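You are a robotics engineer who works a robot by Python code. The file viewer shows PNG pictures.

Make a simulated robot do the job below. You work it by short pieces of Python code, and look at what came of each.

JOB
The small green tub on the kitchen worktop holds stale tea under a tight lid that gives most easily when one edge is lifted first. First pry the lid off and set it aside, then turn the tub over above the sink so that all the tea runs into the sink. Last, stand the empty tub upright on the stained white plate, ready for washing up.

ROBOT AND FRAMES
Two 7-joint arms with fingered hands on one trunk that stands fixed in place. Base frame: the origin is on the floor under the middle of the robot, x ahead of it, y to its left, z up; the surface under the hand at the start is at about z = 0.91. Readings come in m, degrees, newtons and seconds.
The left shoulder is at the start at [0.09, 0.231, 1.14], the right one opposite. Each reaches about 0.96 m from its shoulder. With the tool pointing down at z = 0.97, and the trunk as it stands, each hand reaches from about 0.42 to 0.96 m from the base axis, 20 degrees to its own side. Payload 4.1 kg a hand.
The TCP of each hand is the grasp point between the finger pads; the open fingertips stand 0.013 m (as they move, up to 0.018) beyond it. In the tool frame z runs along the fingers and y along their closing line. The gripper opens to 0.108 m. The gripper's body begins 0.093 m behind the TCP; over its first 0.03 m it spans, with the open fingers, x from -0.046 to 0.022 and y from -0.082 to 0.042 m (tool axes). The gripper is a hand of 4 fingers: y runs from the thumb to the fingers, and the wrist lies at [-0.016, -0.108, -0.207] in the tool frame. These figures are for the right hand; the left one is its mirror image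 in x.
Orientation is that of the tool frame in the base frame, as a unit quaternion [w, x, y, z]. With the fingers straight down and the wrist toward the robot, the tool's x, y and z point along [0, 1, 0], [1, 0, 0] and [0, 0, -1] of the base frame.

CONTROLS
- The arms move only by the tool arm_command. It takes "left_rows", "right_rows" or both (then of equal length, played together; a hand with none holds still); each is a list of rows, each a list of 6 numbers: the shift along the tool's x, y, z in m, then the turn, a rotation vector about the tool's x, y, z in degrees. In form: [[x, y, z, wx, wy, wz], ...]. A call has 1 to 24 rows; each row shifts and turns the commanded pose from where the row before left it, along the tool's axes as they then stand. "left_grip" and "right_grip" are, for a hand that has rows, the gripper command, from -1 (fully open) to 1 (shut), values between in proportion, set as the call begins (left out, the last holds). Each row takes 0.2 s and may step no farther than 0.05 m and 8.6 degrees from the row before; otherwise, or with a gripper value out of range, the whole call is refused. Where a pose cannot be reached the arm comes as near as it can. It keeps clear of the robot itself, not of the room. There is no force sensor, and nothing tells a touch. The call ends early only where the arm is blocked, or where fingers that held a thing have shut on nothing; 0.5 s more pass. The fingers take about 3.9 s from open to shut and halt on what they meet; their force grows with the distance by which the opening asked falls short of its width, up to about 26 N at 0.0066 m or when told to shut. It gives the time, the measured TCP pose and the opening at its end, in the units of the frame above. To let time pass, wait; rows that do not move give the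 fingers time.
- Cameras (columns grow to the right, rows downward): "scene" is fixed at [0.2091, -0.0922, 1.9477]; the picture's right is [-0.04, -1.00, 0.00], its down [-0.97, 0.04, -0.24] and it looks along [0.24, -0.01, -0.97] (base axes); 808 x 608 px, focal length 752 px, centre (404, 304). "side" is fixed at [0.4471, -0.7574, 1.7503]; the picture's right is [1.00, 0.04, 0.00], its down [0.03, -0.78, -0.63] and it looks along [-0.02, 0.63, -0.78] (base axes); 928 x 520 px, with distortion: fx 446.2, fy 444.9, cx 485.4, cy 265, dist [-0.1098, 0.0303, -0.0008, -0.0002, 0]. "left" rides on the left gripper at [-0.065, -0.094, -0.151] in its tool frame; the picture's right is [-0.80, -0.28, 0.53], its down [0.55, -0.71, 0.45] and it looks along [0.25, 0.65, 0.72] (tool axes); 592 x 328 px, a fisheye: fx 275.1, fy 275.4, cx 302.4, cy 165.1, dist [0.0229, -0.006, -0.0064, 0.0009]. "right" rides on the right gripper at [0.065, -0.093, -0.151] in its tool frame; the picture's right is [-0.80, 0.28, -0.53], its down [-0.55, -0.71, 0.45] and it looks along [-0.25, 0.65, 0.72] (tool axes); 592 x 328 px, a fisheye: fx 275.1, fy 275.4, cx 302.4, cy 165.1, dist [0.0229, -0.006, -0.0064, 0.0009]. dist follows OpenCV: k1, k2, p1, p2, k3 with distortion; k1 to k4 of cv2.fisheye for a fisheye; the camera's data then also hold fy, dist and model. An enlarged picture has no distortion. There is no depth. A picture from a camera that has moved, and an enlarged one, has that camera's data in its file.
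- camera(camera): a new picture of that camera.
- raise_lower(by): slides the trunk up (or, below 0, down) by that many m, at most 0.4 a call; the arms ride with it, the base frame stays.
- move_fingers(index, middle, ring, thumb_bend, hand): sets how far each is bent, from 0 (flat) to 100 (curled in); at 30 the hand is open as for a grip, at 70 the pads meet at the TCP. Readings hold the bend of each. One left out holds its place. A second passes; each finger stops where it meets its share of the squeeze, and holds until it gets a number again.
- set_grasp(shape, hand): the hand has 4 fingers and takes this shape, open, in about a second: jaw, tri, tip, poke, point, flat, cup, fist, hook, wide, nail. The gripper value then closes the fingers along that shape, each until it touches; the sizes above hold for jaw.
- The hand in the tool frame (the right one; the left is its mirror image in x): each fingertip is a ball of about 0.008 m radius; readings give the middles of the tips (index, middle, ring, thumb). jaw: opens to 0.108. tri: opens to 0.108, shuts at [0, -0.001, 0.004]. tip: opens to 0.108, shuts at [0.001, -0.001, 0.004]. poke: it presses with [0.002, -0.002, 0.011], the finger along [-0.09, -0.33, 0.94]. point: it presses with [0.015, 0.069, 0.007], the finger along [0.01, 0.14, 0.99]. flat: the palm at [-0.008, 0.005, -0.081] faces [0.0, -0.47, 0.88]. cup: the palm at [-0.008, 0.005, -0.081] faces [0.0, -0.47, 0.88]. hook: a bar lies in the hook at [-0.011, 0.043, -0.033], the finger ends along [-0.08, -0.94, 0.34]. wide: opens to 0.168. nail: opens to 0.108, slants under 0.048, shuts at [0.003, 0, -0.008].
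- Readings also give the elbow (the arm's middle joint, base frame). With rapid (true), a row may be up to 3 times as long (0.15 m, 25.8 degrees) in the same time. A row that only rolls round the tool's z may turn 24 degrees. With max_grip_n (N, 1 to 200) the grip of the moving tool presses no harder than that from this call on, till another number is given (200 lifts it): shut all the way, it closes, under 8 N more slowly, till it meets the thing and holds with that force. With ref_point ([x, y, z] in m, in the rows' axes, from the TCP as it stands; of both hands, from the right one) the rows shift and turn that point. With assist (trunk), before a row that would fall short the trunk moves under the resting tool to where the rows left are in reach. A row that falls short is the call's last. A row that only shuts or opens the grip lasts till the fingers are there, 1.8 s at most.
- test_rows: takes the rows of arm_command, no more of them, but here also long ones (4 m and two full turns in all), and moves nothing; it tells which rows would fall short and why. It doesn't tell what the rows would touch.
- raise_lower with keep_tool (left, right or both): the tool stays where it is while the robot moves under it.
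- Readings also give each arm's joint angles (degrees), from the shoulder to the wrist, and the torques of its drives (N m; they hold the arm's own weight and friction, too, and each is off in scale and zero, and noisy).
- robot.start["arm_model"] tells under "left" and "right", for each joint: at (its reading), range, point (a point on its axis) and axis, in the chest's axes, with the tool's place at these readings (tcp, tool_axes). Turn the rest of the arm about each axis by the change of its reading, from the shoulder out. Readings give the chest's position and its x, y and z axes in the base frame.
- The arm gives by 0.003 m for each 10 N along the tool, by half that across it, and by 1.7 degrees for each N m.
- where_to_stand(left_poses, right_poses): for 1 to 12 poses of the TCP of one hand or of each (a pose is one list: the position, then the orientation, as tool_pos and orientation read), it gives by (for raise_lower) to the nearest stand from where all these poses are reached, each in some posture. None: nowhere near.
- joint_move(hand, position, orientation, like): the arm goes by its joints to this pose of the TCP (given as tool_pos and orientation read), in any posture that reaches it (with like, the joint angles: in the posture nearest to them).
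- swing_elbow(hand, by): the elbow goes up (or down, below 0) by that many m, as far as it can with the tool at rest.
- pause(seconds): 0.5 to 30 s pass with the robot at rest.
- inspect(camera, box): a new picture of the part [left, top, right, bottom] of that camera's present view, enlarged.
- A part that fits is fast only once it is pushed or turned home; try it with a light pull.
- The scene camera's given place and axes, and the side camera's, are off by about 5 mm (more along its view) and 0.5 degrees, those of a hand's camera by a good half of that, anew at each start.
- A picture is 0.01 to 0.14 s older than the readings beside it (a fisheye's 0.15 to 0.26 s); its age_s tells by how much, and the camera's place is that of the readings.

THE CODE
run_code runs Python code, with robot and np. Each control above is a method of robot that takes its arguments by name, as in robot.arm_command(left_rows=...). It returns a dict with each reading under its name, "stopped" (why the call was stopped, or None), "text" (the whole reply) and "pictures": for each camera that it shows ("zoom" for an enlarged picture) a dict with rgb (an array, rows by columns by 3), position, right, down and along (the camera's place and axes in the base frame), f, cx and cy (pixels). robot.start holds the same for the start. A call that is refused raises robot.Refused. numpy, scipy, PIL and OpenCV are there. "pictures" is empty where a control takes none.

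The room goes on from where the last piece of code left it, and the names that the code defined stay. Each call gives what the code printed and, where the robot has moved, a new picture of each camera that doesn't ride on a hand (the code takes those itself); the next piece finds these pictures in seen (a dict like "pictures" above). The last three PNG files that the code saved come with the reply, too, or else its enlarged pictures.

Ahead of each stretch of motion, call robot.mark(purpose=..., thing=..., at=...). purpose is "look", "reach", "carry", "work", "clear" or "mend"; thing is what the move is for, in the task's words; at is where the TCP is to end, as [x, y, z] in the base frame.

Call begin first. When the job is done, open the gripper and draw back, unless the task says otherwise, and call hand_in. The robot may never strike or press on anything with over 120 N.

Request:
begin()

```text
The code runs in /workdir/runs/start0.
t: 0.0
left_tool_pos: [0.6118, 0.0258, 1.2247]
left_orientation: [-0.001, 0.708, 0.707, 0.0]
left_finger_gap: 0.1075
left_shape: jaw
left_bend: [30.0, 30.0, 30.0, 30.0]
left_fingertips: [[-0.0093, 0.0612, 0.0044], [0.0103, 0.0609, 0.0048], [0.0287, 0.0615, -0.0002], [0.0067, -0.0611, 0.0024]]
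left_joint angles: [111.3, 46.1, -61.5, 82.1, -98.9, 96.8, -120.8]
left_joint torques: [28.47, 8.21, 8.5, -4.65, 0.3, -0.16, -0.3]
left_elbow: [0.4078, 0.3407, 1.3206]
right_tool_pos: [0.4879, -0.3784, 1.2347]
right_orientation: [-0.001, 0.707, 0.707, 0.001]
right_finger_gap: 0.108
right_shape: jaw
right_bend: [30.0, 30.0, 30.0, 30.0]
right_fingertips: [[0.009, 0.0607, 0.0037], [-0.0097, 0.0614, 0.0036], [-0.0284, 0.0621, -0.0004], [-0.0066, -0.0607, 0.0024]]
right_joint angles: [6.5, 128.5, 16.2, 97.8, -59.3, 68.2, -160.6]
right_joint torques: [7.96, 13.28, 7.73, -5.95, 0.61, -0.83, 0.15]
right_elbow: [0.09, -0.5323, 1.3591]
trunk travel left (down, up): [-0.618, 0.322]
chest position: [0.0027, -0.0012, 1.1115]
chest axes: [[1.0, -0.0004, -0.0034], [0.0004, 1.0, 0.0013], [0.0034, -0.0013, 1.0]]
at 0 s; pictures: scene, side
```

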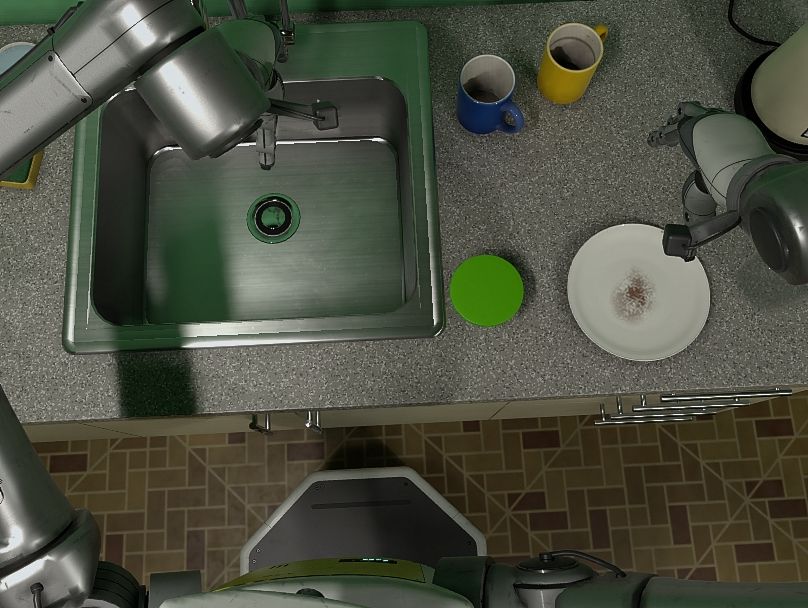

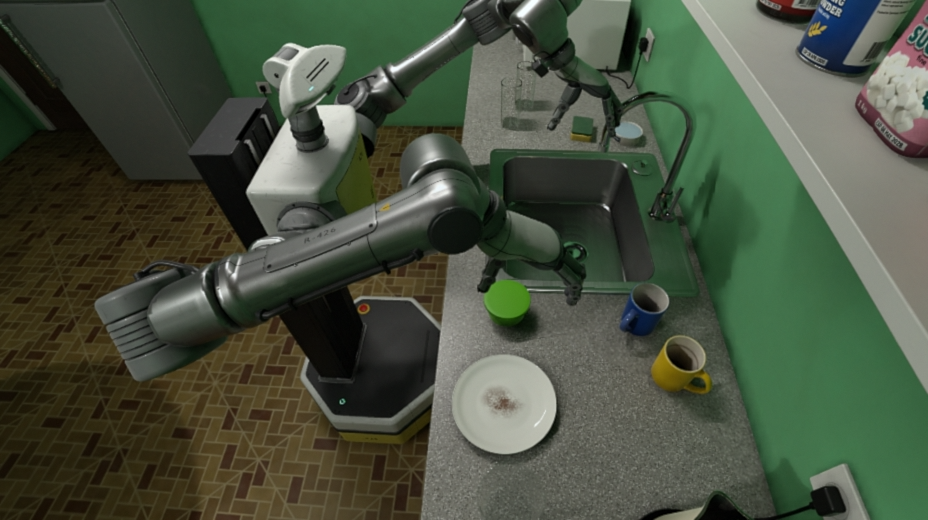

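```python
from PIL import Image
import cv2, json
S=robot.start
print(S.keys())
print(json.dumps(S['arm_model'],default=lambda o:o.tolist()))
for k,v in S['pictures'].items():
    print(k,{a:(b if a!='rgb' else b.shape) for a,b in v.items()})
z1=robot.inspect(camera='scene',box=[426,245,546,335])
z2=robot.inspect(camera='side',box=[458,268,558,338])
for z in(z1,z2):
    print({a:(b if a!='rgb' else b.shape) for a,b in z['pictures']['zoom'].items()})
```

```text
dict_keys(['stopped', 'text', 't', 'left_tool_pos', 'left_orientation', 'left_finger_gap', 'left_shape', 'left_bend', 'left_fingertips', 'left_joint angles', 'left_joint torques', 'left_elbow', 'right_tool_pos', 'right_orientation', 'right_finger_gap', 'right_shape', 'right_bend', 'right_fingertips', 'right_joint angles', 'right_joint torques', 'right_elbow', 'trunk travel left (down, up)', 'chest position', 'chest axes', 'pictures', 'arm_model'])
{"left": {"at": [111.3, 46.15, -61.54, 82.06, -98.89, 96.83, -120.85], "range": [[-66.0, 170.0], [-23.0, 147.0], [-147.0, 147.0], [2.0, 144.0], [-164.0, 164.0], [-115.0, 115.0], [-172.0, 172.0]], "point": [[0.0662, 0.1671, 0.0003], [0.0864, 0.232, 0.0286], [0.1799, 0.2744, 0.0802], [0.405, 0.3446, 0.2114], [0.4645, 0.2702, 0.2668], [0.4947, 0.0455, 0.3239], [0.5281, 0.0454, 0.2801]], "axis": [[0.001, -0.9557, -0.2943], [-0.3662, -0.2742, 0.8892], [-0.8137, -0.3693, -0.449], [0.5371, -0.1821, -0.8237], [-0.3327, 0.8516, -0.4052], [0.6829, 0.5138, 0.5193], [-0.6062, 0.0019, 0.7953]], "slides": [false, false, false, false, false, false, false], "tcp": [0.6041, 0.0289, 0.1175], "tool_axes": [[0.0001, 1.0, -0.0022], [1.0, -0.0001, 0.0055], [0.0055, -0.0022, -1.0]]}, "right": {"at": [6.47, 128.54, 16.16, 97.77, -59.31, 68.22, -160.56], "range": [[-66.0, 170.0], [-23.0, 147.0],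 [-147.0, 147.0], [2.0, 144.0], [-164.0, 164.0], [-115.0, 115.0], [-172.0, 172.0]], "point": [[0.0662, -0.1642, 0.0007], [0.0687, -0.2377, 0.001], [0.0637, -0.3276, 0.0724], [0.0813, -0.5307, 0.2492], [0.1812, -0.5216, 0.2949], [0.3708, -0.3907, 0.3345], [0.4042, -0.3908, 0.2907]], "axis": [[-0.001, -0.9549, 0.2968], [-0.9933, -0.0335, -0.111], [-0.0432, -0.782, 0.6218], [-0.3798, 0.5885, 0.7138], [0.9214, 0.3092, 0.2353], [-0.2646, 0.9428, -0.203], [0.6062, -0.0011, -0.7953]], "slides": [false, false, false, false, false, false, false], "tcp": [0.4802, -0.3748, 0.1281], "tool_axes": [[0.0001, 1.0, -0.0013], [1.0, -0.0001, 0.0055], [0.0055, -0.0013, -1.0]]}}
scene {'position': array([ 0.2091, -0.0922,  1.9477]), 'right': array([-0.0396, -0.9992,  0.    ]), 'down': array([-0.9691,  0.0384, -0.2436]), 'along': array([ 0.2434, -0.0096, -0.9699]), 'f': 751.7, 'cx': 404.0, 'cy': 304.0, 'age_s': 0.045, 'rgb': (608, 808, 3)}
right {'position': array([ 0.3945, -0.3146,  1.3856]), 'right': array([ 0.2832, -0.799 ,  0.5306]), 'down': array([-0.7076, -0.5476, -0.4467]), 'along': array([ 0.6475, -0.249 , -0.7203]), 'f': 275.1, 'cx': 302.4, 'cy': 165.1, 'fy': 275.4, 'dist': array([ 0.0229, -0.006 , -0.0064,  0.0009]), 'model': 'fisheye', 'age_s': 0.188, 'rgb': (328, 592, 3)}
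left {'position': array([ 0.5191, -0.0385,  1.3755]), 'right': array([-0.2829, -0.7977, -0.5325]), 'down': array([-0.7057,  0.5492, -0.4478]), 'along': array([ 0.6496,  0.2491, -0.7183]), 'f': 275.1, 'cx': 302.4, 'cy': 165.1, 'fy': 275.4, 'dist': array([ 0.0229, -0.006 , -0.0064,  0.0009]), 'model': 'fisheye', 'age_s': 0.199, 'rgb': (328, 592, 3)}
side {'position': array([ 0.4471, -0.7574,  1.7503]), 'right': array([0.9994, 0.0354, 0.    ]), 'down': array([ 0.0276, -0.7793, -0.6261]), 'along': array([-0.0221,  0.6257, -0.7797]), 'f': 446.2, 'cx': 485.4, 'cy': 265.0, 'fy': 444.9, 'dist': array([-0.1098,  0.0303, -0.0008, -0.0002,  0.    ]), 'model': 'radial', 'age_s': 0.052, 'rgb': (520, 928, 3)}
{'position': array([ 0.2091, -0.0922,  1.9477]), 'right': array([-0.0396, -0.9992,  0.    ]), 'down': array([-0.9691,  0.0384, -0.2436]), 'along': array([ 0.2434, -0.0096, -0.9699]), 'f': 5061.4, 'cx': -148.1, 'cy': 398.3, 'age_s': 0.045, 'rgb': (608, 808, 3)}
{'position': array([ 0.4471, -0.7574,  1.7503]), 'right': array([0.9994, 0.0354, 0.    ]), 'down': array([ 0.0276, -0.7793, -0.6261]), 'along': array([-0.0221,  0.6257, -0.7797]), 'f': 3272.2, 'cx': 297.1, 'cy': -21.9, 'age_s': 0.052, 'rgb': (518, 928, 3)}
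at 0 s; pictures: 002_zoom.png, 003_zoom.png
```

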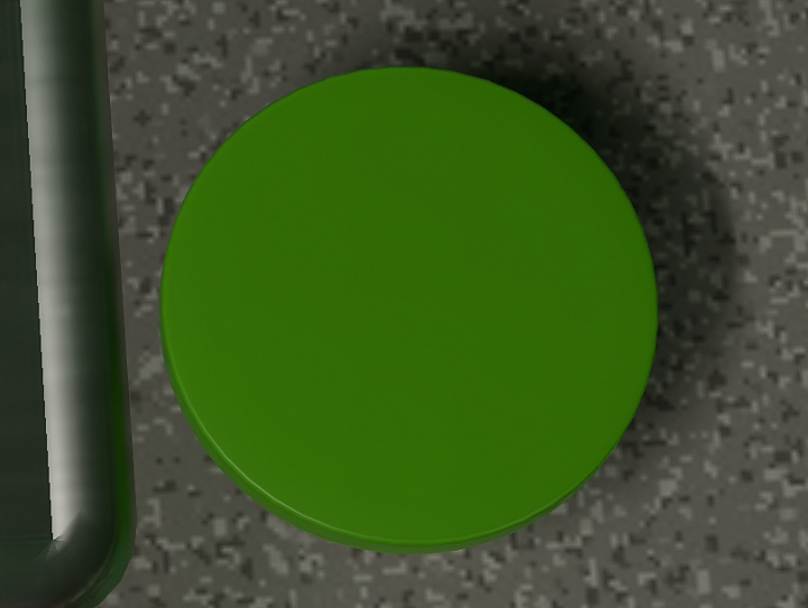

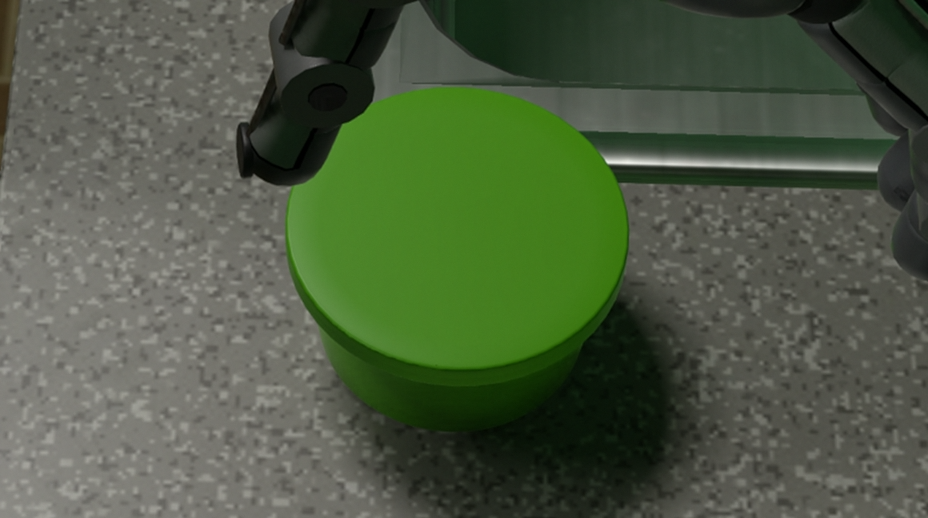

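```python
Image.fromarray(S['pictures']['right']['rgb']).resize((1184,656),Image.LANCZOS).save('r.png')
Image.fromarray(S['pictures']['left']['rgb']).resize((1184,656),Image.LANCZOS).save('l.png')
def ray(p,u,v):
    fy=p.get('fy',p['f'])
    K=np.array([[p['f'],0,p['cx']],[0,fy,p['cy']],[0,0,1.]])
    pt=np.array([[[u,v]]],float)
    m=p.get('model')
    if m=='fisheye': x,y=cv2.fisheye.undistortPoints(pt,K,np.array(p['dist']))[0,0]
    elif m=='radial': x,y=cv2.undistortPointsIter(pt,K,np.array(p['dist']),None,None,(3,100,1e-9))[0,0]
    else: x,y=(u-p['cx'])/p['f'],(v-p['cy'])/fy
    d=x*np.array(p['right'])+y*np.array(p['down'])+np.array(p['along'])
    return np.array(p['position']),d/np.linalg.norm(d)
def onz(p,u,v,z):
    o,d=ray(p,u,v); return o+d*(z-o[2])/d[2]
def proj(p,P):
    P=np.atleast_2d(np.array(P,float))-p['position']
    c=np.stack([P@p['right'],P@p['down'],P@p['along']],1)
    fy=p.get('fy',p['f'])
    K=np.array([[p['f'],0,p['cx']],[0,fy,p['cy']],[0,0,1.]])
    m=p.get('model')
    if m=='fisheye': return cv2.fisheye.projectPoints(c[None],np.zeros(3),np.zeros(3),K,np.array(p['dist']))[0][0]
    if m=='radial': return cv2.projectPoints(c,np.zeros(3),np.zeros(3),K,np.array(p['dist']))[0][:,0]
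    return np.stack([c[:,0]/c[:,2]*p['f']+p['cx'],c[:,1]/c[:,2]*fy+p['cy']],1)
def tri(*obs):
    A=np.zeros((3,3));b=np.zeros(3)
    rs=[ray(*o) for o in obs]
    for o,d in rs:
        M=np.eye(3)-np.outer(d,d);A+=M;b+=M@o
    X=np.linalg.solve(A,b)
    return X,[np.linalg.norm(np.cross(X-o,d)) for o,d in rs]
np.set_printoptions(precision=4,suppress=True)
Z1=z1['pictures']['zoom'];Z2=z2['pictures']['zoom']
print(tri((Z1,410,305),(Z2,457,227)))
for z in (0.95,0.96,0.97,0.98,0.99):
    a=[onz(Z1,*q,z) for q in[(164,305),(657,305),(410,67),(410,543)]]
    b=[onz(Z2,*q,z) for q in[(287,227),(628,227),(457,86),(457,368)]]
    print(z,np.mean(a,0),np.linalg.norm(a[0]-a[1]),np.linalg.norm(a[2]-a[3]),np.mean(b,0),np.linalg.norm(b[0]-b[1]),np.linalg.norm(b[2]-b[3]))
```

```text
(array([ 0.4733, -0.2152,  0.9599]), [np.float64(0.0013816220956585448), np.float64(0.0013816220956582778)])
0.95 [ 0.4749 -0.2168  0.95  ] 0.10066021590917702 0.10072406115585615 [ 0.4751 -0.207   0.95  ] 0.10080990084021355 0.10091940471914963
0.96 [ 0.4722 -0.2155  0.96  ] 0.09965129322791833 0.09971449855030487 [ 0.4747 -0.2139  0.96  ] 0.0995502494489825 0.09965838504253895
0.97 [ 0.4696 -0.2143  0.97  ] 0.09864237054665963 0.09870493594475357 [ 0.4744 -0.2207  0.97  ] 0.09829059805775162 0.09839736536592843
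0.98 [ 0.4669 -0.213   0.98  ] 0.097633447865401 0.09769537333920235 [ 0.474  -0.2276  0.98  ] 0.09703094666652062 0.09713634568931774
0.99 [ 0.4642 -0.2118  0.99  ] 0.09662452518414236 0.0966858107336509 [ 0.4737 -0.2345  0.99  ] 0.09577129527528967 0.09587532601270705
at 0 s; pictures: r.png, l.png
```

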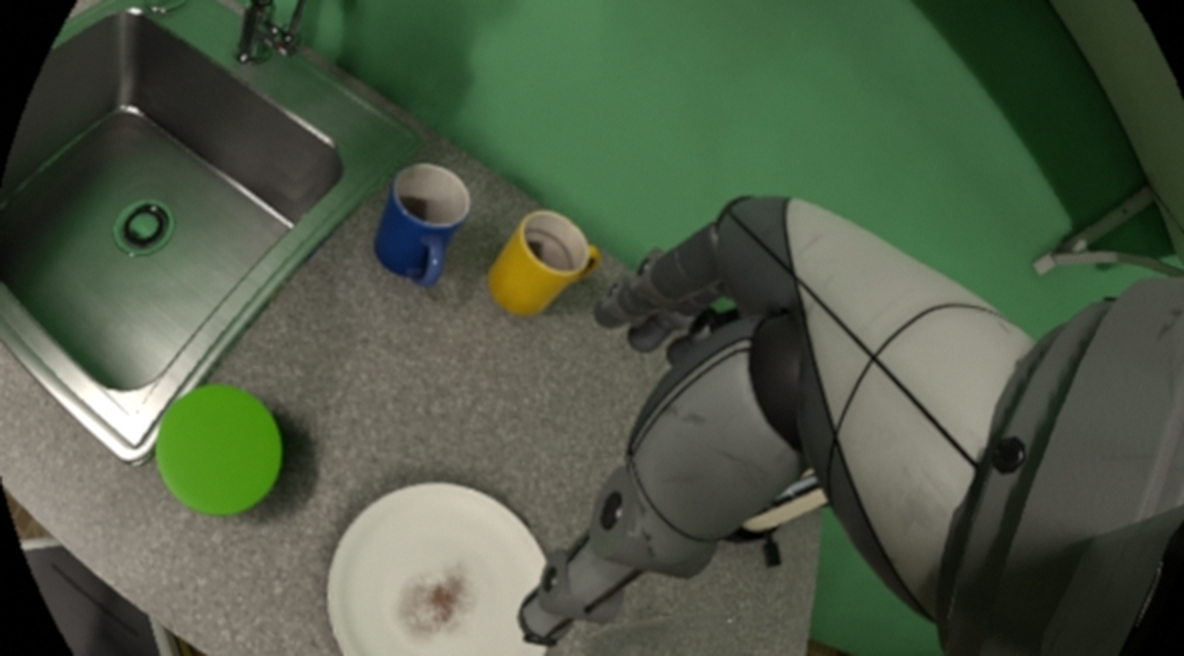

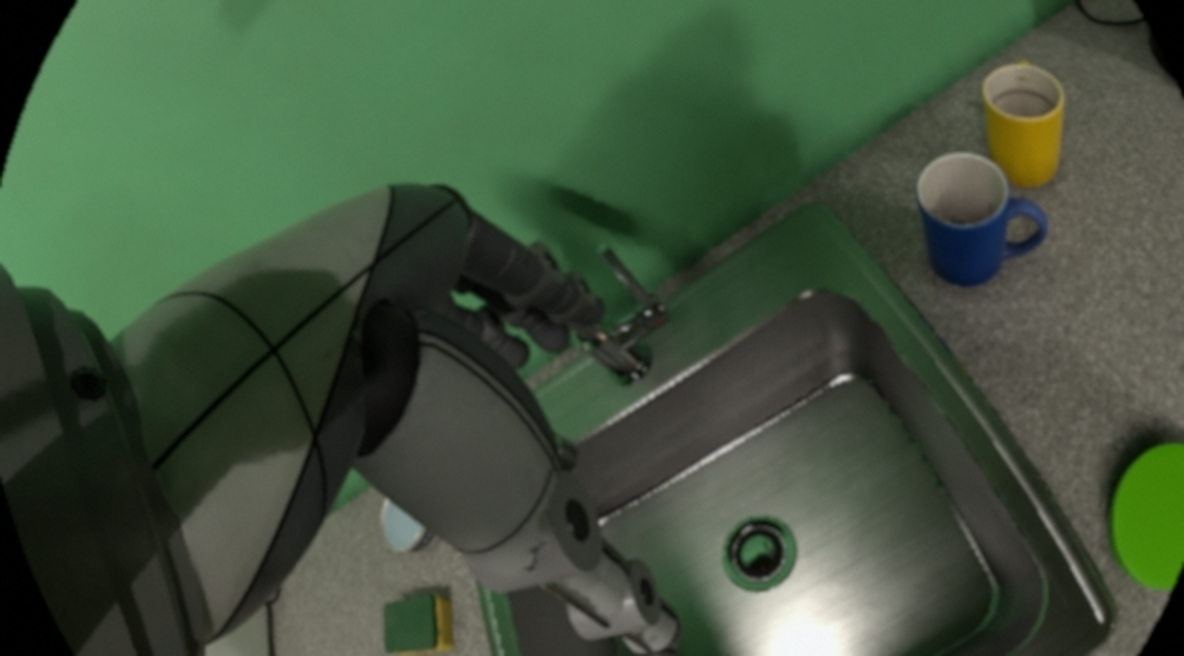

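```python
z3=robot.inspect(camera='right',box=[60,180,170,270]);Z3=z3['pictures']['zoom']
z4=robot.inspect(camera='side',box=[470,20,730,230]);Z4=z4['pictures']['zoom']
z5=robot.inspect(camera='side',box=[440,180,620,340]);Z5=z5['pictures']['zoom']
print({a:(b if a!='rgb' else b.shape) for a,b in Z3.items()})
```

```text
{'position': array([ 0.3945, -0.3146,  1.3856]), 'right': array([ 0.2832, -0.799 ,  0.5306]), 'down': array([-0.7076, -0.5476, -0.4467]), 'along': array([ 0.6475, -0.249 , -0.7203]), 'f': 778.1, 'cx': 996.3, 'cy': 57.9, 'age_s': 0.188, 'rgb': (592, 592, 3)}
at 0 s; pictures: 004_zoom.png, 005_zoom.png, 006_zoom.png
```

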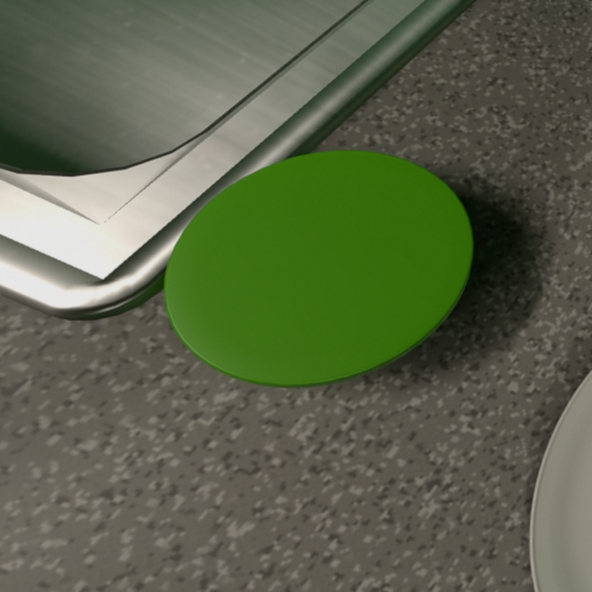

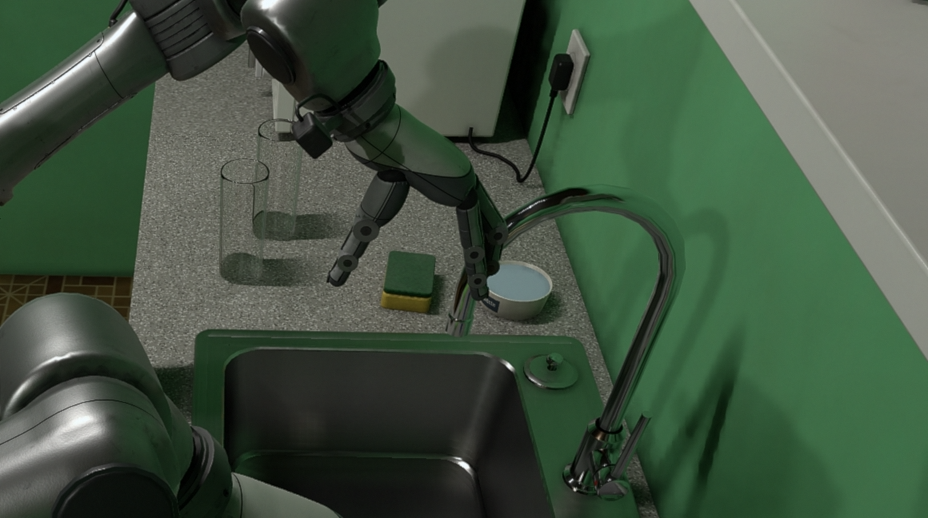

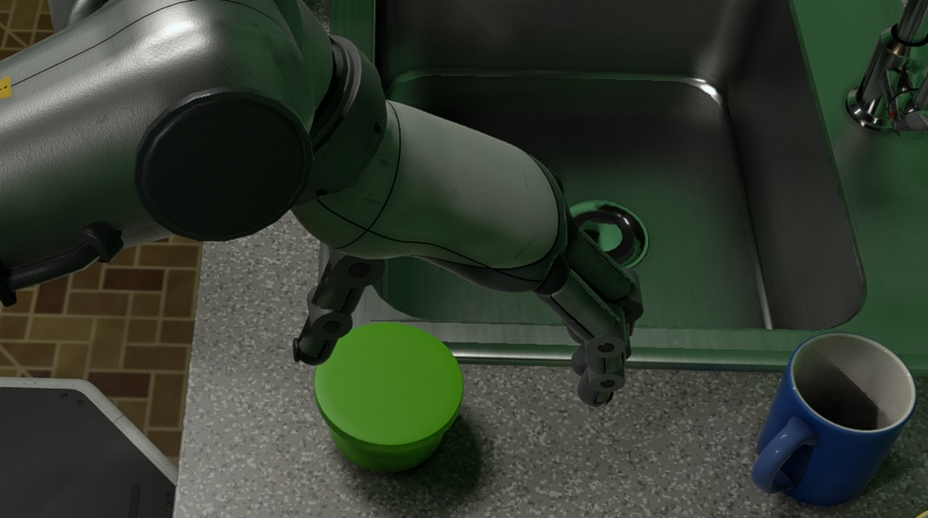

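```python
from scipy.optimize import least_squares
def gmask(rgb):
    r,g,b=[rgb[...,i].astype(float) for i in range(3)]
    m=((g>1.35*r)&(g>2.2*b)&(g>25)).astype(np.uint8)
    n,l,st,_=cv2.connectedComponentsWithStats(m)
    return (l==1+np.argmax(st[1:,4])).astype(np.uint8)
def cont(rgb):
    c=max(cv2.findContours(gmask(rgb),cv2.RETR_EXTERNAL,cv2.CHAIN_APPROX_NONE)[0],key=len)[:,0]
    return c
def circ(P):
    P=np.array(P)[:,:2]
    f=lambda x:np.linalg.norm(P-x[:2],axis=1)-x[2]
    r=least_squares(f,[*P.mean(0),0.05],loss='soft_l1',f_scale=0.0003)
    return r.x,np.std(r.fun)
c1=cont(Z1['rgb']);c2=cont(Z2['rgb']);c3=cont(Z3['rgb'])
for z in (0.955,0.96,0.965,0.97,0.975):
    print(z,circ([onz(Z3,*q,z) for q in c3[::4]]),circ([onz(Z1,*q,z) for q in c1[::4] if q[1]<0.5*q[0]+80]))
# side view overlay
def ring(c,r,z,n=90):
    t=np.linspace(0,2*np.pi,n);return np.stack([c[0]+r*np.cos(t),c[1]+r*np.sin(t),z+0*t],1)
zt=0.963
cc,_=circ([onz(Z2,*q,zt) for q in[(287,227),(628,227),(457,86),(457,368)]]);print(cc)
im=cv2.resize(np.clip(Z2['rgb']*1.8,0,255).astype(np.uint8),None,fx=1.6,fy=1.6)
Image.fromarray(im).save('a.png')
low=[q for q in c2 if q[1]>388 or (q[1]>345 and (q[0]<335 or q[0]>577))]
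low=[(325,350),(340,381),(370,408),(410,426),(450,431),(490,427),(530,410),(560,386),(578,358)]
for z in (0.9,0.905,0.91,0.915): print(z,circ([onz(Z2,*q,z) for q in low]))
for z in (0.957,0.955,0.953): print(z,onz(Z2,457,385,z)[:2]-cc[:2])
SC=S['pictures']['scene'];SD=S['pictures']['side'];RC=S['pictures']['right'];LC=S['pictures']['left']
print('stain',tri((SC,636,293),(SD,503,403),(RC,441/2,598/2)))
print('drain',tri((SC,273,217),(LC,760/2,553/2),(RC,144/2,227/2)))
for q in [(100,95),(400,82),(415,308),(95,322),(443,335),(66,350),(428,22),(440,250)]: print(q,onz(SC,*q,0.915))
for q in [(568,290),(710,290),(638,223),(640,360)]: print(q,onz(SC,*q,0.925))
for q in [(30,422),(400,404),(800,382)]: print(q,onz(SC,*q,0.91))
print('spout',tri((SC,267,166),(Z4,455,335)))
print('mugs',onz(SC,482,110,.91),onz(SC,562,82,.91),onz(SC,740,100,.91))
```

```text
0.955 (array([ 0.4687, -0.2178,  0.0503]), np.float64(0.0012419206989799385)) (array([ 0.4738, -0.216 ,  0.0505]), np.float64(8.615892179891398e-05))
0.96 (array([ 0.4679, -0.2189,  0.0497]), np.float64(0.0012273915486390543)) (array([ 0.4724, -0.2154,  0.0502]), np.float64(8.57248228749793e-05))
0.965 (array([ 0.467 , -0.22  ,  0.0491]), np.float64(0.0012128625755406673)) (array([ 0.4711, -0.2148,  0.05  ]), np.float64(8.529072669824665e-05))
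0.97 (array([ 0.4661, -0.2211,  0.0486]), np.float64(0.001198333789562891)) (array([ 0.4698, -0.2141,  0.0497]), np.float64(8.485663335352237e-05))
0.975 (array([ 0.4653, -0.2222,  0.048 ]), np.float64(0.0011838051988988616)) (array([ 0.4684, -0.2135,  0.0495]), np.float64(8.442254242838235e-05))
[ 0.4746 -0.2151  0.0496]
0.9 (array([ 0.4748, -0.2064,  0.0413]), np.float64(0.00031373464609384425))
0.905 (array([ 0.4746, -0.2096,  0.041 ]), np.float64(0.0003116840441933441))
0.91 (array([ 0.4744, -0.2129,  0.0408]), np.float64(0.0003096384142067744))
0.915 (array([ 0.4743, -0.2161,  0.0406]), np.float64(0.0003075934740597231))
0.957 [ 0.0004 -0.0515]
0.955 [ 0.0004 -0.0503]
0.953 [ 0.0005 -0.049 ]
stain (array([ 0.4681, -0.4309,  0.9177]), [np.float64(0.002492569100615098), np.float64(0.0015205229113395575), np.float64(0.003950191947337904)])
drain (array([0.6759, 0.1126, 0.7246]), [np.float64(0.004682842375497674), np.float64(0.003979904239125804), np.float64(0.0008875393647718627)])
(100, 95) [0.8145 0.3471 0.915 ]
(400, 82) [ 0.8184 -0.1102  0.915 ]
(415, 308) [ 0.4618 -0.1177  0.915 ]
(95, 322) [0.4594 0.3333 0.915 ]
(443, 335) [ 0.4213 -0.1553  0.915 ]
(66, 350) [0.4208 0.3713 0.915 ]
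(428, 22) [ 0.9211 -0.1579  0.915 ]
(440, 250) [ 0.5465 -0.1575  0.915 ]
(568, 290) [ 0.4769 -0.3341  0.925 ]
(710, 290) [ 0.469 -0.534  0.925]
(638, 223) [ 0.5727 -0.4442  0.925 ]
(640, 360) [ 0.3734 -0.4239  0.925 ]
(30, 422) [0.3233 0.4158 0.91  ]
(400, 404) [ 0.3278 -0.0913  0.91  ]
(800, 382) [ 0.3363 -0.6469  0.91  ]
spout (array([0.6391, 0.0613, 1.124 ]), [np.float64(0.04405487337634092), np.float64(0.04405487337634088)])
mugs [ 0.769  -0.2331  0.91  ] [ 0.8115 -0.3591  0.91  ] [ 0.7702 -0.628   0.91  ]
at 0 s; pictures: a.png
```

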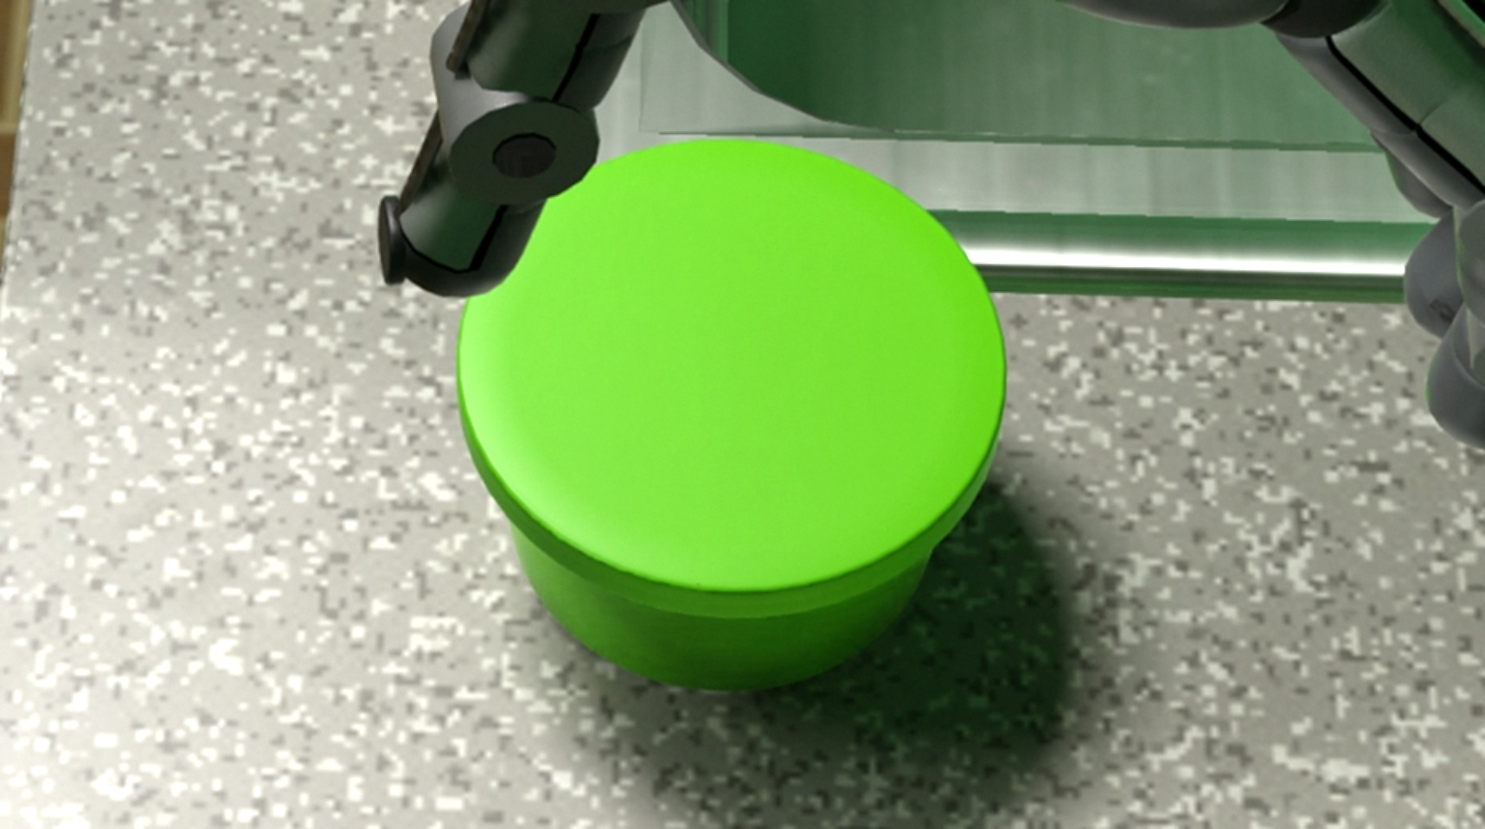

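```python
H1=robot.inspect(camera='side',box=[468,225,598,310])['pictures']['zoom']
H2=robot.inspect(camera='side',box=[520,50,640,160])['pictures']['zoom']
H3=robot.inspect(camera='right',box=[230,80,480,328])['pictures']['zoom']
for H in (H1,H2,H3): print(H['rgb'].shape,H['f'],H['cx'],H['cy'])
def bright(a,g=0.6): return (255*(a/255.)**g).astype(np.uint8)
from scipy.spatial.transform import Rotation as Rot, Slerp
def Rq(q): return Rot.from_quat([q[1],q[2],q[3],q[0]]).as_matrix()
def qR(R):
    q=Rot.from_matrix(R).as_quat();return [float(q[3]),float(q[0]),float(q[1]),float(q[2])]
def pose(r,h): return np.array(r[h+'_tool_pos']),Rq(r[h+'_orientation'])
def tips(r,h):
    p,R=pose(r,h);return p+np.array(r[h+'_fingertips'])@R.T
for i,(H,h) in enumerate(((H1,'right'),(H2,'left'),(H3,'right'))):
    im=bright(H['rgb']).copy()
    for u,v in proj(H,tips(S,h)): cv2.circle(im,(int(round(u)),int(round(v))),3,(255,0,0),-1)
    Image.fromarray(im).save(f'h{i}.png')
```

```text
(518, 928, 3) 2691.4 173.8 243.4
(518, 928, 3) 1964.4 34.0 984.7
(592, 592, 3) 505.9 153.6 188.7
at 0 s; pictures: h0.png, h1.png, h2.png
```

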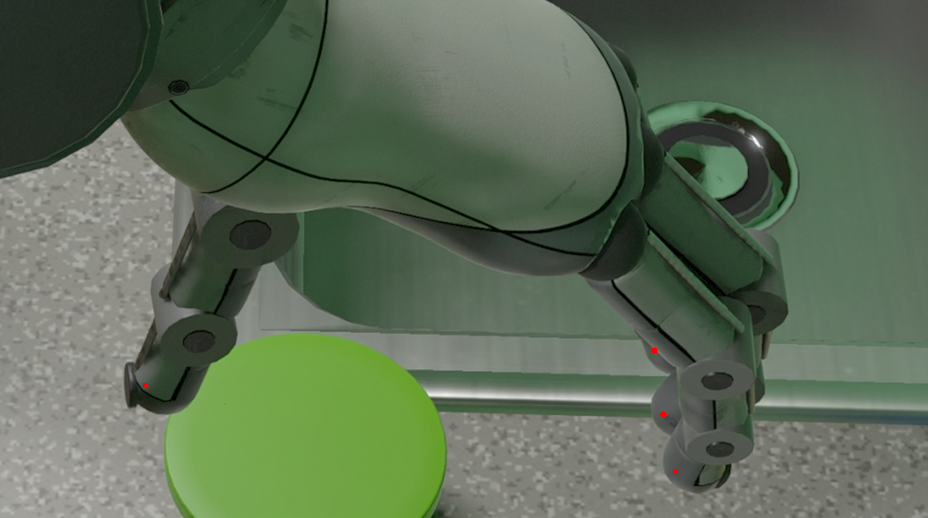

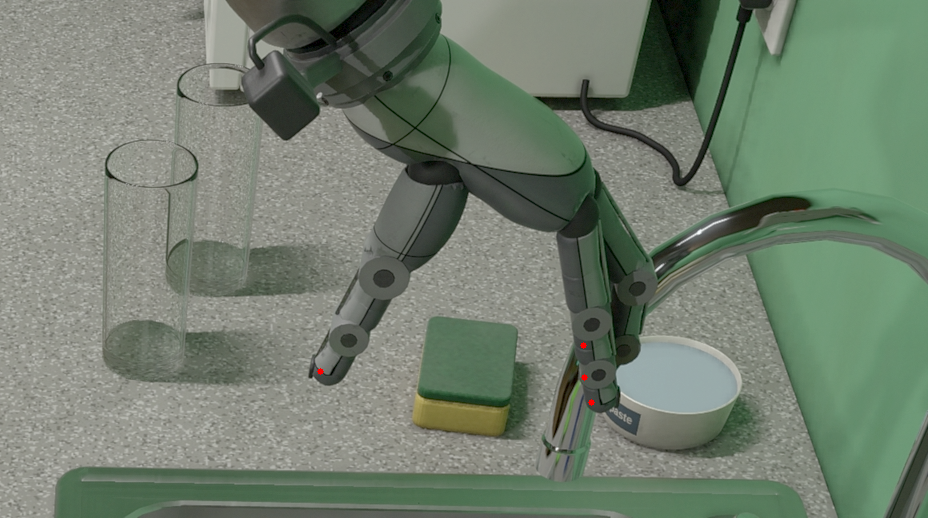

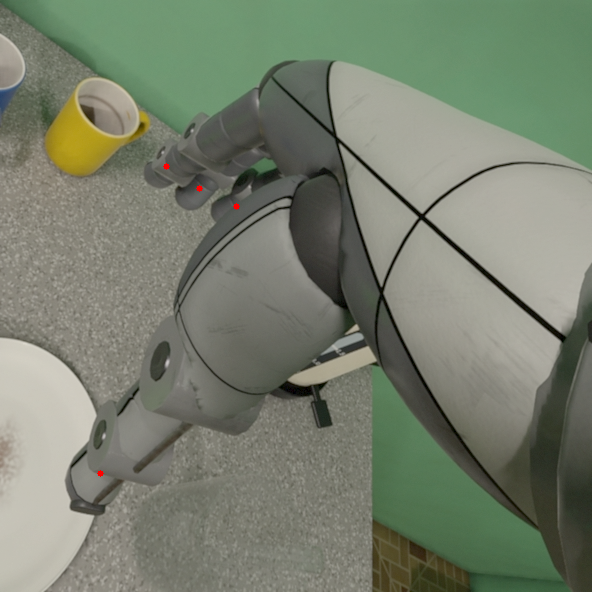

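```python
def toolray(H,h,u,v,r=S):
    o,d=ray(H,u,v);p,R=pose(r,h);o=R.T@(o-p);d=R.T@d
    if h=='left': o=o*[-1,1,1];d=d*[-1,1,1]
    return o,d
def onx(H,h,u,v,x):
    o,d=toolray(H,h,u,v);return o+d*(x-o[0])/d[0]
for n,u,v,xs in [('th tip',163,381,[-0.0066]),('th ip',199,341,[-0.012,-0.015,-0.018]),('th mp',250,234,[-0.008,-0.012,-0.016]),('ring tip',696,460,[-0.0284]),('ring dip',720,448,[-0.036]),('ring pip',717,380,[-0.037]),('mid pip',752,314,[-0.019]),('ring base',610,240,[-0.028])]:
    print(n,[onx(H1,'right',u-18,v+7,x) for x in xs])
for n,u,v,xs in [('th tip',329,368,[-0.0066]),('th ip',348,340,[0.005,0.002,-0.001]),('th mp',384,278,[0.013,0.009,0.005]),('th base',435,168,[0.0,0.008]),('idx tip',601,396,[0.009]),('idx dip',598,377,[0.017]),('idx pip',592,324,[0.018]),('idx base',578,215,[0.01]),('mid pip',639,288,[-0.001]),('mid dip',625,350,[-0.002]),('palm',500,215,[0.0]),('palm2',550,232,[0.0])]:
    print(n,[onx(H2,'left',u-9,v+5,x) for x in xs])
for n,u,v,xs in [('th tip',90,486,[-0.0066]),('th ip',99,434,[0.005,0.002,-0.001]),('th mp',161,360,[0.013,0.009,0.005])]:
    print(n,[onx(H3,'right',u+10,v-12,x) for x in xs])
print('tap base',tri((Z4,585,478),(LC,632/2,368/2),(RC,247/2,55/2)))
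for y in (0.08,0.11):
    for u,v in((455,335),(590,200)):
        o,d=ray(Z4,u,v);print(o+d*(y-o[1])/d[1])
print('glass',onz(Z4,241,268,.91),onz(Z4,275,225,.91),'sponge',onz(Z4,408,295,.91))
```

```text
th tip [array([-0.0066, -0.0608,  0.0035])]
th ip [array([-0.012 , -0.0521, -0.0202]), array([-0.015 , -0.052 , -0.0243]), array([-0.018 , -0.0519, -0.0283])]
th mp [array([-0.008 , -0.0411, -0.0549]), array([-0.012 , -0.0411, -0.0599]), array([-0.016 , -0.0411, -0.0649])]
ring tip [array([-0.0284,  0.0626, -0.0019])]
ring dip [array([-0.036 ,  0.065 , -0.0182])]
ring pip [array([-0.037 ,  0.0601, -0.0454])]
mid pip [array([-0.019 ,  0.0692, -0.0455])]
ring base [array([-0.028 ,  0.0334, -0.0812])]
th tip [array([-0.0066, -0.0609,  0.0032])]
th ip [array([ 0.005 , -0.0556, -0.0192]), array([ 0.002 , -0.0552, -0.0172]), array([-0.001 , -0.0548, -0.0152])]
th mp [array([ 0.013, -0.045, -0.055]), array([ 0.009 , -0.0444, -0.0526]), array([ 0.005 , -0.0438, -0.0501])]
th base [array([ 0.    , -0.0287, -0.0982]), array([ 0.008 , -0.0301, -0.1026])]
idx tip [array([0.009 , 0.0617, 0.0042])]
idx dip [array([ 0.017 ,  0.0558, -0.0111])]
idx pip [array([ 0.018 ,  0.0471, -0.0382])]
idx base [array([ 0.01  ,  0.0323, -0.0843])]
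mid pip [array([-0.001 ,  0.0689, -0.0443])]
mid dip [array([-0.002 ,  0.0702, -0.0126])]
palm [array([ 0.    ,  0.002 , -0.0778])]
palm2 [array([ 0.    ,  0.0246, -0.0705])]
th tip [array([-0.0066, -0.0609,  0.0021])]
th ip [array([ 0.005, -0.053, -0.018]), array([ 0.002 , -0.0509, -0.0113]), array([-0.001 , -0.0489, -0.0046])]
th mp [array([ 0.013 , -0.0441, -0.0552]), array([ 0.009 , -0.0402, -0.0477]), array([ 0.005 , -0.0364, -0.0403])]
tap base (array([0.882 , 0.1165, 0.899 ]), [np.float64(0.007710620062377126), np.float64(0.003118072971149449), np.float64(0.005303219445786325)])
[0.6833 0.08   1.131 ]
[0.7702 0.08   1.2749]
[0.6918 0.11   1.1089]
[0.7817 0.11   1.2579]
glass [0.4835 0.5231 0.91  ] [0.5341 0.636  0.91  ] sponge [0.7143 0.4666 0.91  ]
at 0 s; pictures: none, as the robot has not moved
```

```python
base={'scene':SC,'side':SD,'right':RC,'left':LC}
def zoom_at(cam,P,half,p=None):
    p=p or base[cam]
    P=np.array(P,float)
    q=proj(p,[P+[a*half,b*half,0] for a in(-1,1) for b in(-1,1)])
    h,w=p['rgb'].shape[:2]
    l,t=np.floor(q.min(0));r,b=np.ceil(q.max(0))
    if l<0 or t<0 or r>w or b>h: return None
    return robot.inspect(camera=cam,box=[int(l),int(t),int(r),int(b)])['pictures']['zoom']
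def rect(Z,P,half,res=0.0004):
    n=int(2*half/res);g=(np.arange(n)-(n-1)/2)*res
    X,Y=np.meshgrid(g,g,indexing='ij')
    q=proj(Z,np.stack([P[0]+X.ravel(),P[1]+Y.ravel(),P[2]+0*X.ravel()],1)).astype(np.float32)-0.5
    im=cv2.remap(cv2.cvtColor(Z['rgb'],cv2.COLOR_RGB2GRAY).astype(np.float32),q[:,0].reshape(n,n),q[:,1].reshape(n,n),cv2.INTER_LINEAR)
    im=np.log(im+8)
    return cv2.GaussianBlur(im,(0,0),1.5)-cv2.GaussianBlur(im,(0,0),8)
def match(A,B,res=0.0004,m=45):
    T=A[m:-m,m:-m];c=cv2.matchTemplate(B,T,cv2.TM_CCOEFF_NORMED)
    i,j=np.unravel_index(c.argmax(),c.shape);return np.array([(i-m)*res,(j-m)*res,0]),c.max()
patches=[(0.60,-0.22),(0.66,-0.23),(0.62,-0.33),(0.38,-0.28),(0.38,-0.19),(0.70,-0.38),(0.68,-0.47),(0.86,-0.47)]
obs=[];ref={}
for k,P in enumerate(patches):
    P=np.array([*P,0.91]);Zs=zoom_at('scene',P,0.045)
    if Zs is None: continue
    A=rect(Zs,P,0.04);ref[k]=(P,A)
    o=[('scene',k,Zs,proj(Zs,P)[0])]
    for cam in('side','right','left'):
        Z=zoom_at(cam,P,0.045)
        if Z is None: continue
        d,sc=match(A,rect(Z,P,0.04));print(k,cam,d,round(float(sc),2))
        if sc>0.45:o.append((cam,k,Z,proj(Z,P+d)[0]))
    if len(o)>1: obs+=o
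H4=robot.inspect(camera='scene',box=[620,85,800,235])['pictures']['zoom']
H5=robot.inspect(camera='scene',box=[200,60,350,180])['pictures']['zoom']
for i,(H,h) in enumerate(((H4,'right'),(H5,'left'))):
    im=bright(H['rgb']).copy()
    print(proj(H,tips(S,h)))
    for u,v in proj(H,tips(S,h)): cv2.circle(im,(int(round(u)),int(round(v))),3,(255,0,0),-1)
    Image.fromarray(im).save(f'h{i}.png')
H6=robot.inspect(camera='left',box=[200,80,380,328])['pictures']['zoom']
im=bright(H6['rgb']).copy();print(proj(H6,tips(S,'left')))
for u,v in proj(H6,tips(S,'left')): cv2.circle(im,(int(round(u)),int(round(v))),2,(255,0,0),-1)
Image.fromarray(im).resize((1184,1184)).save('h2.png')
```

```text
0 side [ 0.0028 -0.002   0.    ] 0.97
0 right [-0.006  -0.0056  0.    ] 0.94
0 left [-0.0052 -0.0052  0.    ] 0.96
1 side [ 0.0024 -0.0024  0.    ] 0.98
1 right [-0.0072 -0.006   0.    ] 0.94
1 left [-0.0052 -0.0056  0.    ] 0.98
2 side [ 0.0016 -0.0016  0.    ] 0.98
2 right [-0.0076 -0.0036  0.    ] 0.94
3 side [0.0028 0.0004 0.    ] 0.97
4 side [0.0036 0.     0.    ] 0.98
4 right [-0.0028 -0.0036  0.    ] 0.95
5 side [ 0.0012 -0.0024  0.    ] 0.99
5 right [-0.0092 -0.004   0.    ] 0.94
5 left [-0.0064 -0.0064  0.    ] 0.98
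6 side [ 0.0004 -0.002   0.    ] 0.92
6 right [-0.01   -0.0024  0.    ] 0.89
7 side [ 0.    -0.004  0.   ] 0.97
7 right [ 0.0108 -0.0132  0.    ] 0.17
7 left [-0.0068 -0.0076  0.    ] 0.17
[[199.3727 243.2125]
 [271.7878 237.9688]
 [349.9014 225.8157]
 [324.2804 691.3086]]
[[466.3581 -13.0478]
 [375.2488  -7.7256]
 [284.8952 -20.5231]
 [387.3675 510.9955]]
[[316.8174 167.9549]
 [278.952  196.0481]
 [236.0135 214.2793]
 [389.793  519.2276]]
at 0 s; pictures: h0.png, h1.png, h2.png
```

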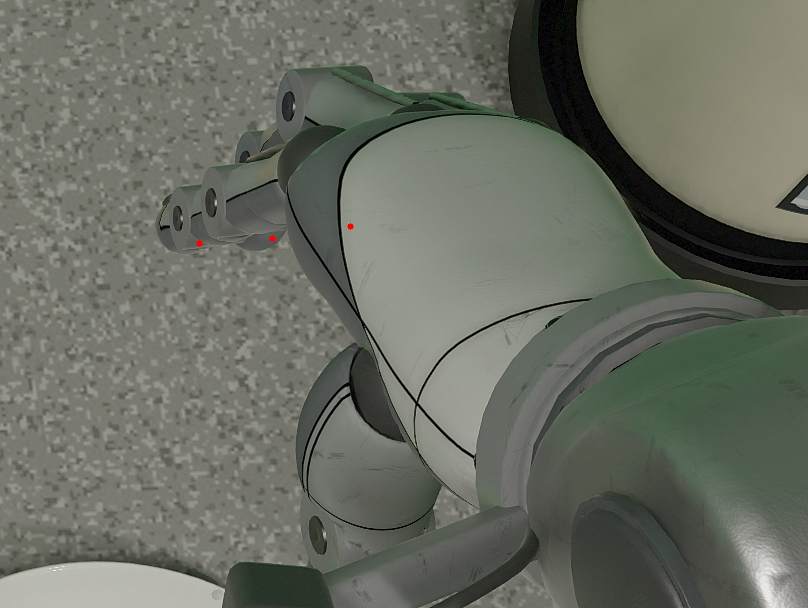

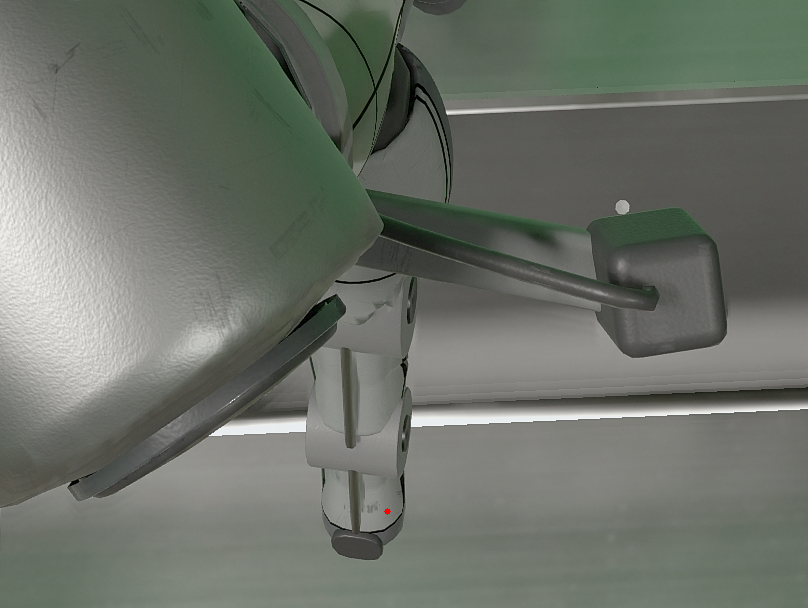

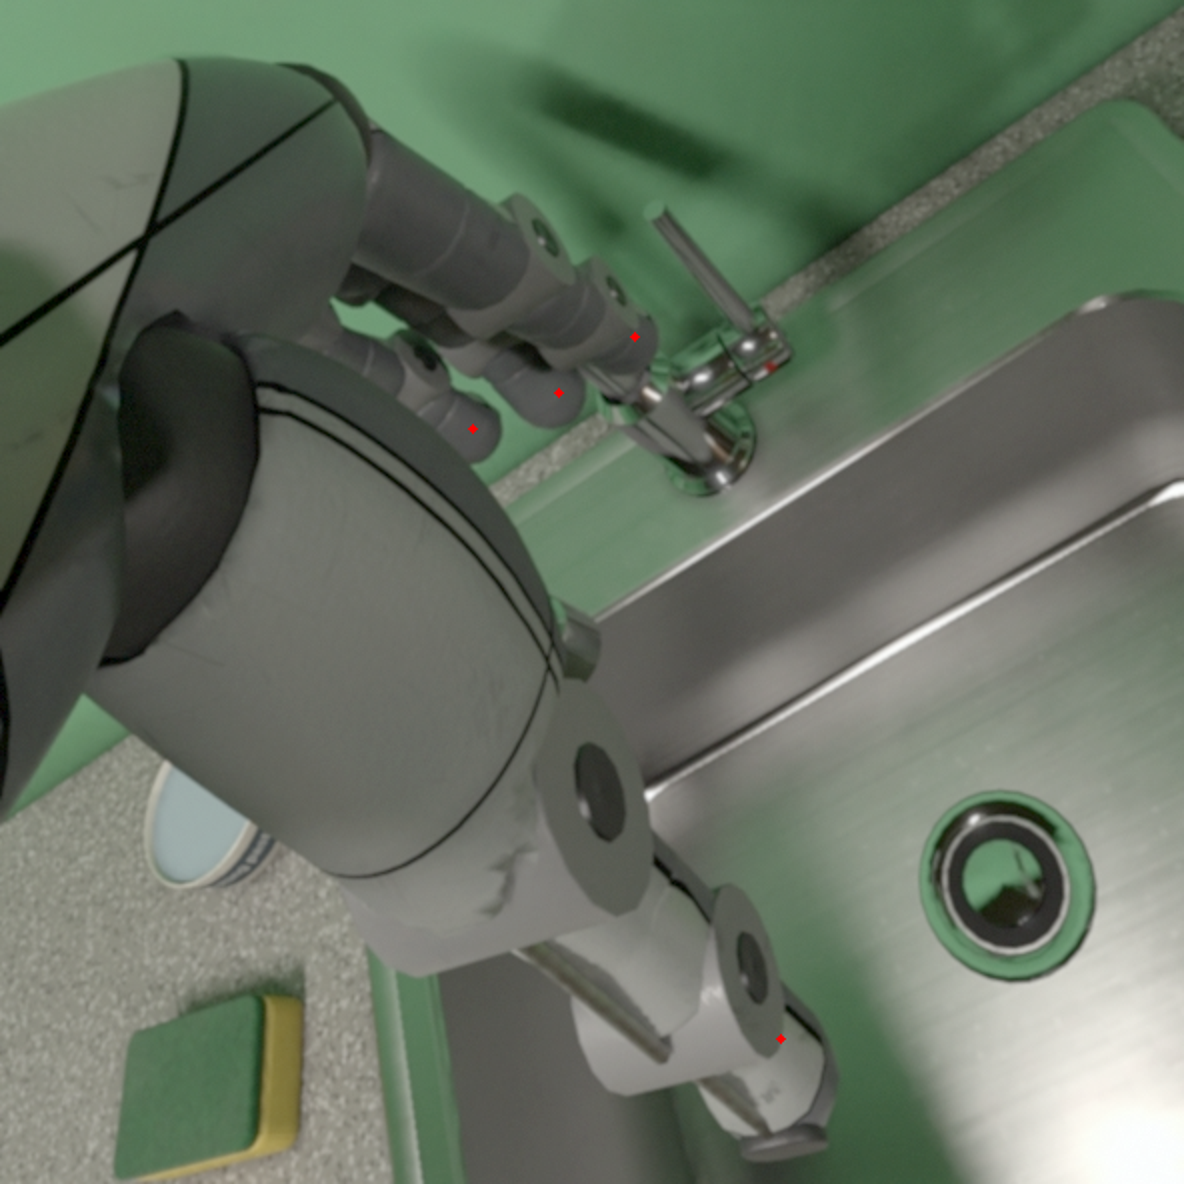

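```python
cams=['scene','side','right','left']
def corr(Z,c):
    # c: 3 shifts, 3 turns, in the camera's own axes
    M=np.stack([Z['right'],Z['down'],Z['along']],1)
    M2=M@Rot.from_rotvec(c[3:]).as_matrix()
    Q=dict(Z);Q['position']=Z['position']+M@c[:3];Q['right'],Q['down'],Q['along']=M2.T;return Q
tR=tips(S,'right');tL=tips(S,'left')
known=[('side',H1,tR[3],(163,381),4),('side',H1,tR[2],(696,460),4),('side',H1,tR[1],(683,405),5),('side',H2,tL[3],(329,368),2.5),('side',H2,tL[0],(601,396),2.5),
('right',H3,tR[0],(159,173),2.5),('right',H3,tR[1],(191,194),2),('right',H3,tR[2],(227,213),3),('right',H3,tR[3],(92,483),6),
('left',H6,tL[0],(312,170.5),2.5),('left',H6,tL[1],(276.5,197.5),2),('left',H6,tL[2],(233.5,214),2),('left',H6,tL[3],(385,535),10),
('scene',H5,tL[3],(363,505),5),('scene',H4,tR[0],(187,223),5),('scene',H4,tR[1],(258,220),5)]
lidpts=[('scene',Z1,[q+0.5 for q in c1[::40] if q[1]<0.5*q[0]+80]),('side',Z2,[(287,227),(628,227),(457,86),(457,368)]),('right',Z3,[q+0.5 for q in c3[::25] if q[1]<270-0.5*(q[0]-320)])]
def BA():
    ks=sorted(set(o[1] for o in obs))
    def f(x):
        C={c:x[6*i:6*i+6] for i,c in enumerate(cams)};zt=x[24];L=x[25:29];r=[]
        for c in cams:
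            s=np.array([.004,.004,.007,.007,.007,.007])*(1 if c in('scene','side') else .6);r+=list(C[c]/s)
        for c,k,Z,uv in obs:
            i=29+2*ks.index(k);r+=list((onz(corr(Z,C[c]),*uv,zt)[:2]-x[i:i+2])/(0.0003 if c in('scene','side') else 0.0005))
        for c,Z,P,uv,s in known: r+=list((proj(corr(Z,C[c]),P)[0]-uv)/s)
        for c,Z,qs in lidpts:
            Q=corr(Z,C[c]);r+=[(np.linalg.norm(onz(Q,*q,L[2])[:2]-L[:2])-L[3])/0.0005 for q in qs]
        return np.array(r)
    x0=np.r_[np.zeros(24),0.91,0.47,-0.216,0.96,0.05,np.concatenate([ref[k][0][:2] for k in ks])]
    s=least_squares(f,x0,x_scale=0.001,loss='soft_l1',f_scale=2);sd=np.sqrt(np.diag(np.linalg.inv(s.jac.T@s.jac)))
    print('cost',s.cost,len(s.fun),'table',s.x[24],sd[24],'lid',s.x[25:29],sd[25:29])
    return {c:s.x[6*i:6*i+6] for i,c in enumerate(cams)},s.x[24],s.x[25:29]
CAL,ZT,LID=BA();print(CAL)
Q=corr(Z2,CAL['side'])
for z in (ZT,ZT+.002,ZT+.004): print(z,circ([onz(Q,*q,z) for q in low]))
for dz in (.007,.008,.009,.01): print(dz,onz(Q,457,385,LID[2]-dz)[:2]-LID[:2])
P1=robot.inspect(camera='scene',box=[545,215,735,368])['pictures']['zoom']
P2=robot.inspect(camera='side',box=[440,348,570,462])['pictures']['zoom']
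```

```text
cost 43.41923419232071 144 table 0.9100521618003374 0.0015531673247464021 lid [ 0.4692 -0.2184  0.9639  0.0497] [0.0007 0.0007 0.0014 0.0002]
{'scene': array([0.0003, 0.0026, 0.0044, 0.0017, 0.0033, 0.009 ]), 'side': array([-0.0031,  0.0015, -0.0008, -0.0004, -0.0022,  0.001 ]), 'right': array([ 0.0025, -0.0028, -0.0032,  0.0012,  0.0014, -0.0003]), 'left': array([ 0.0011, -0.0004,  0.0031,  0.0007, -0.0009, -0.0014])}
0.9100521618003374 (array([ 0.4691, -0.2155,  0.0408]), np.float64(0.00030103458672384447))
0.9120521618003374 (array([ 0.4691, -0.2168,  0.0407]), np.float64(0.0003002402547689347))
0.9140521618003374 (array([ 0.469 , -0.2181,  0.0406]), np.float64(0.0002994463566262861))
0.007 [ 0.0006 -0.0507]
0.008 [ 0.0006 -0.0501]
0.009 [ 0.0006 -0.0494]
0.01 [ 0.0007 -0.0488]
at 0 s; pictures: 040_zoom.png, 041_zoom.png
```

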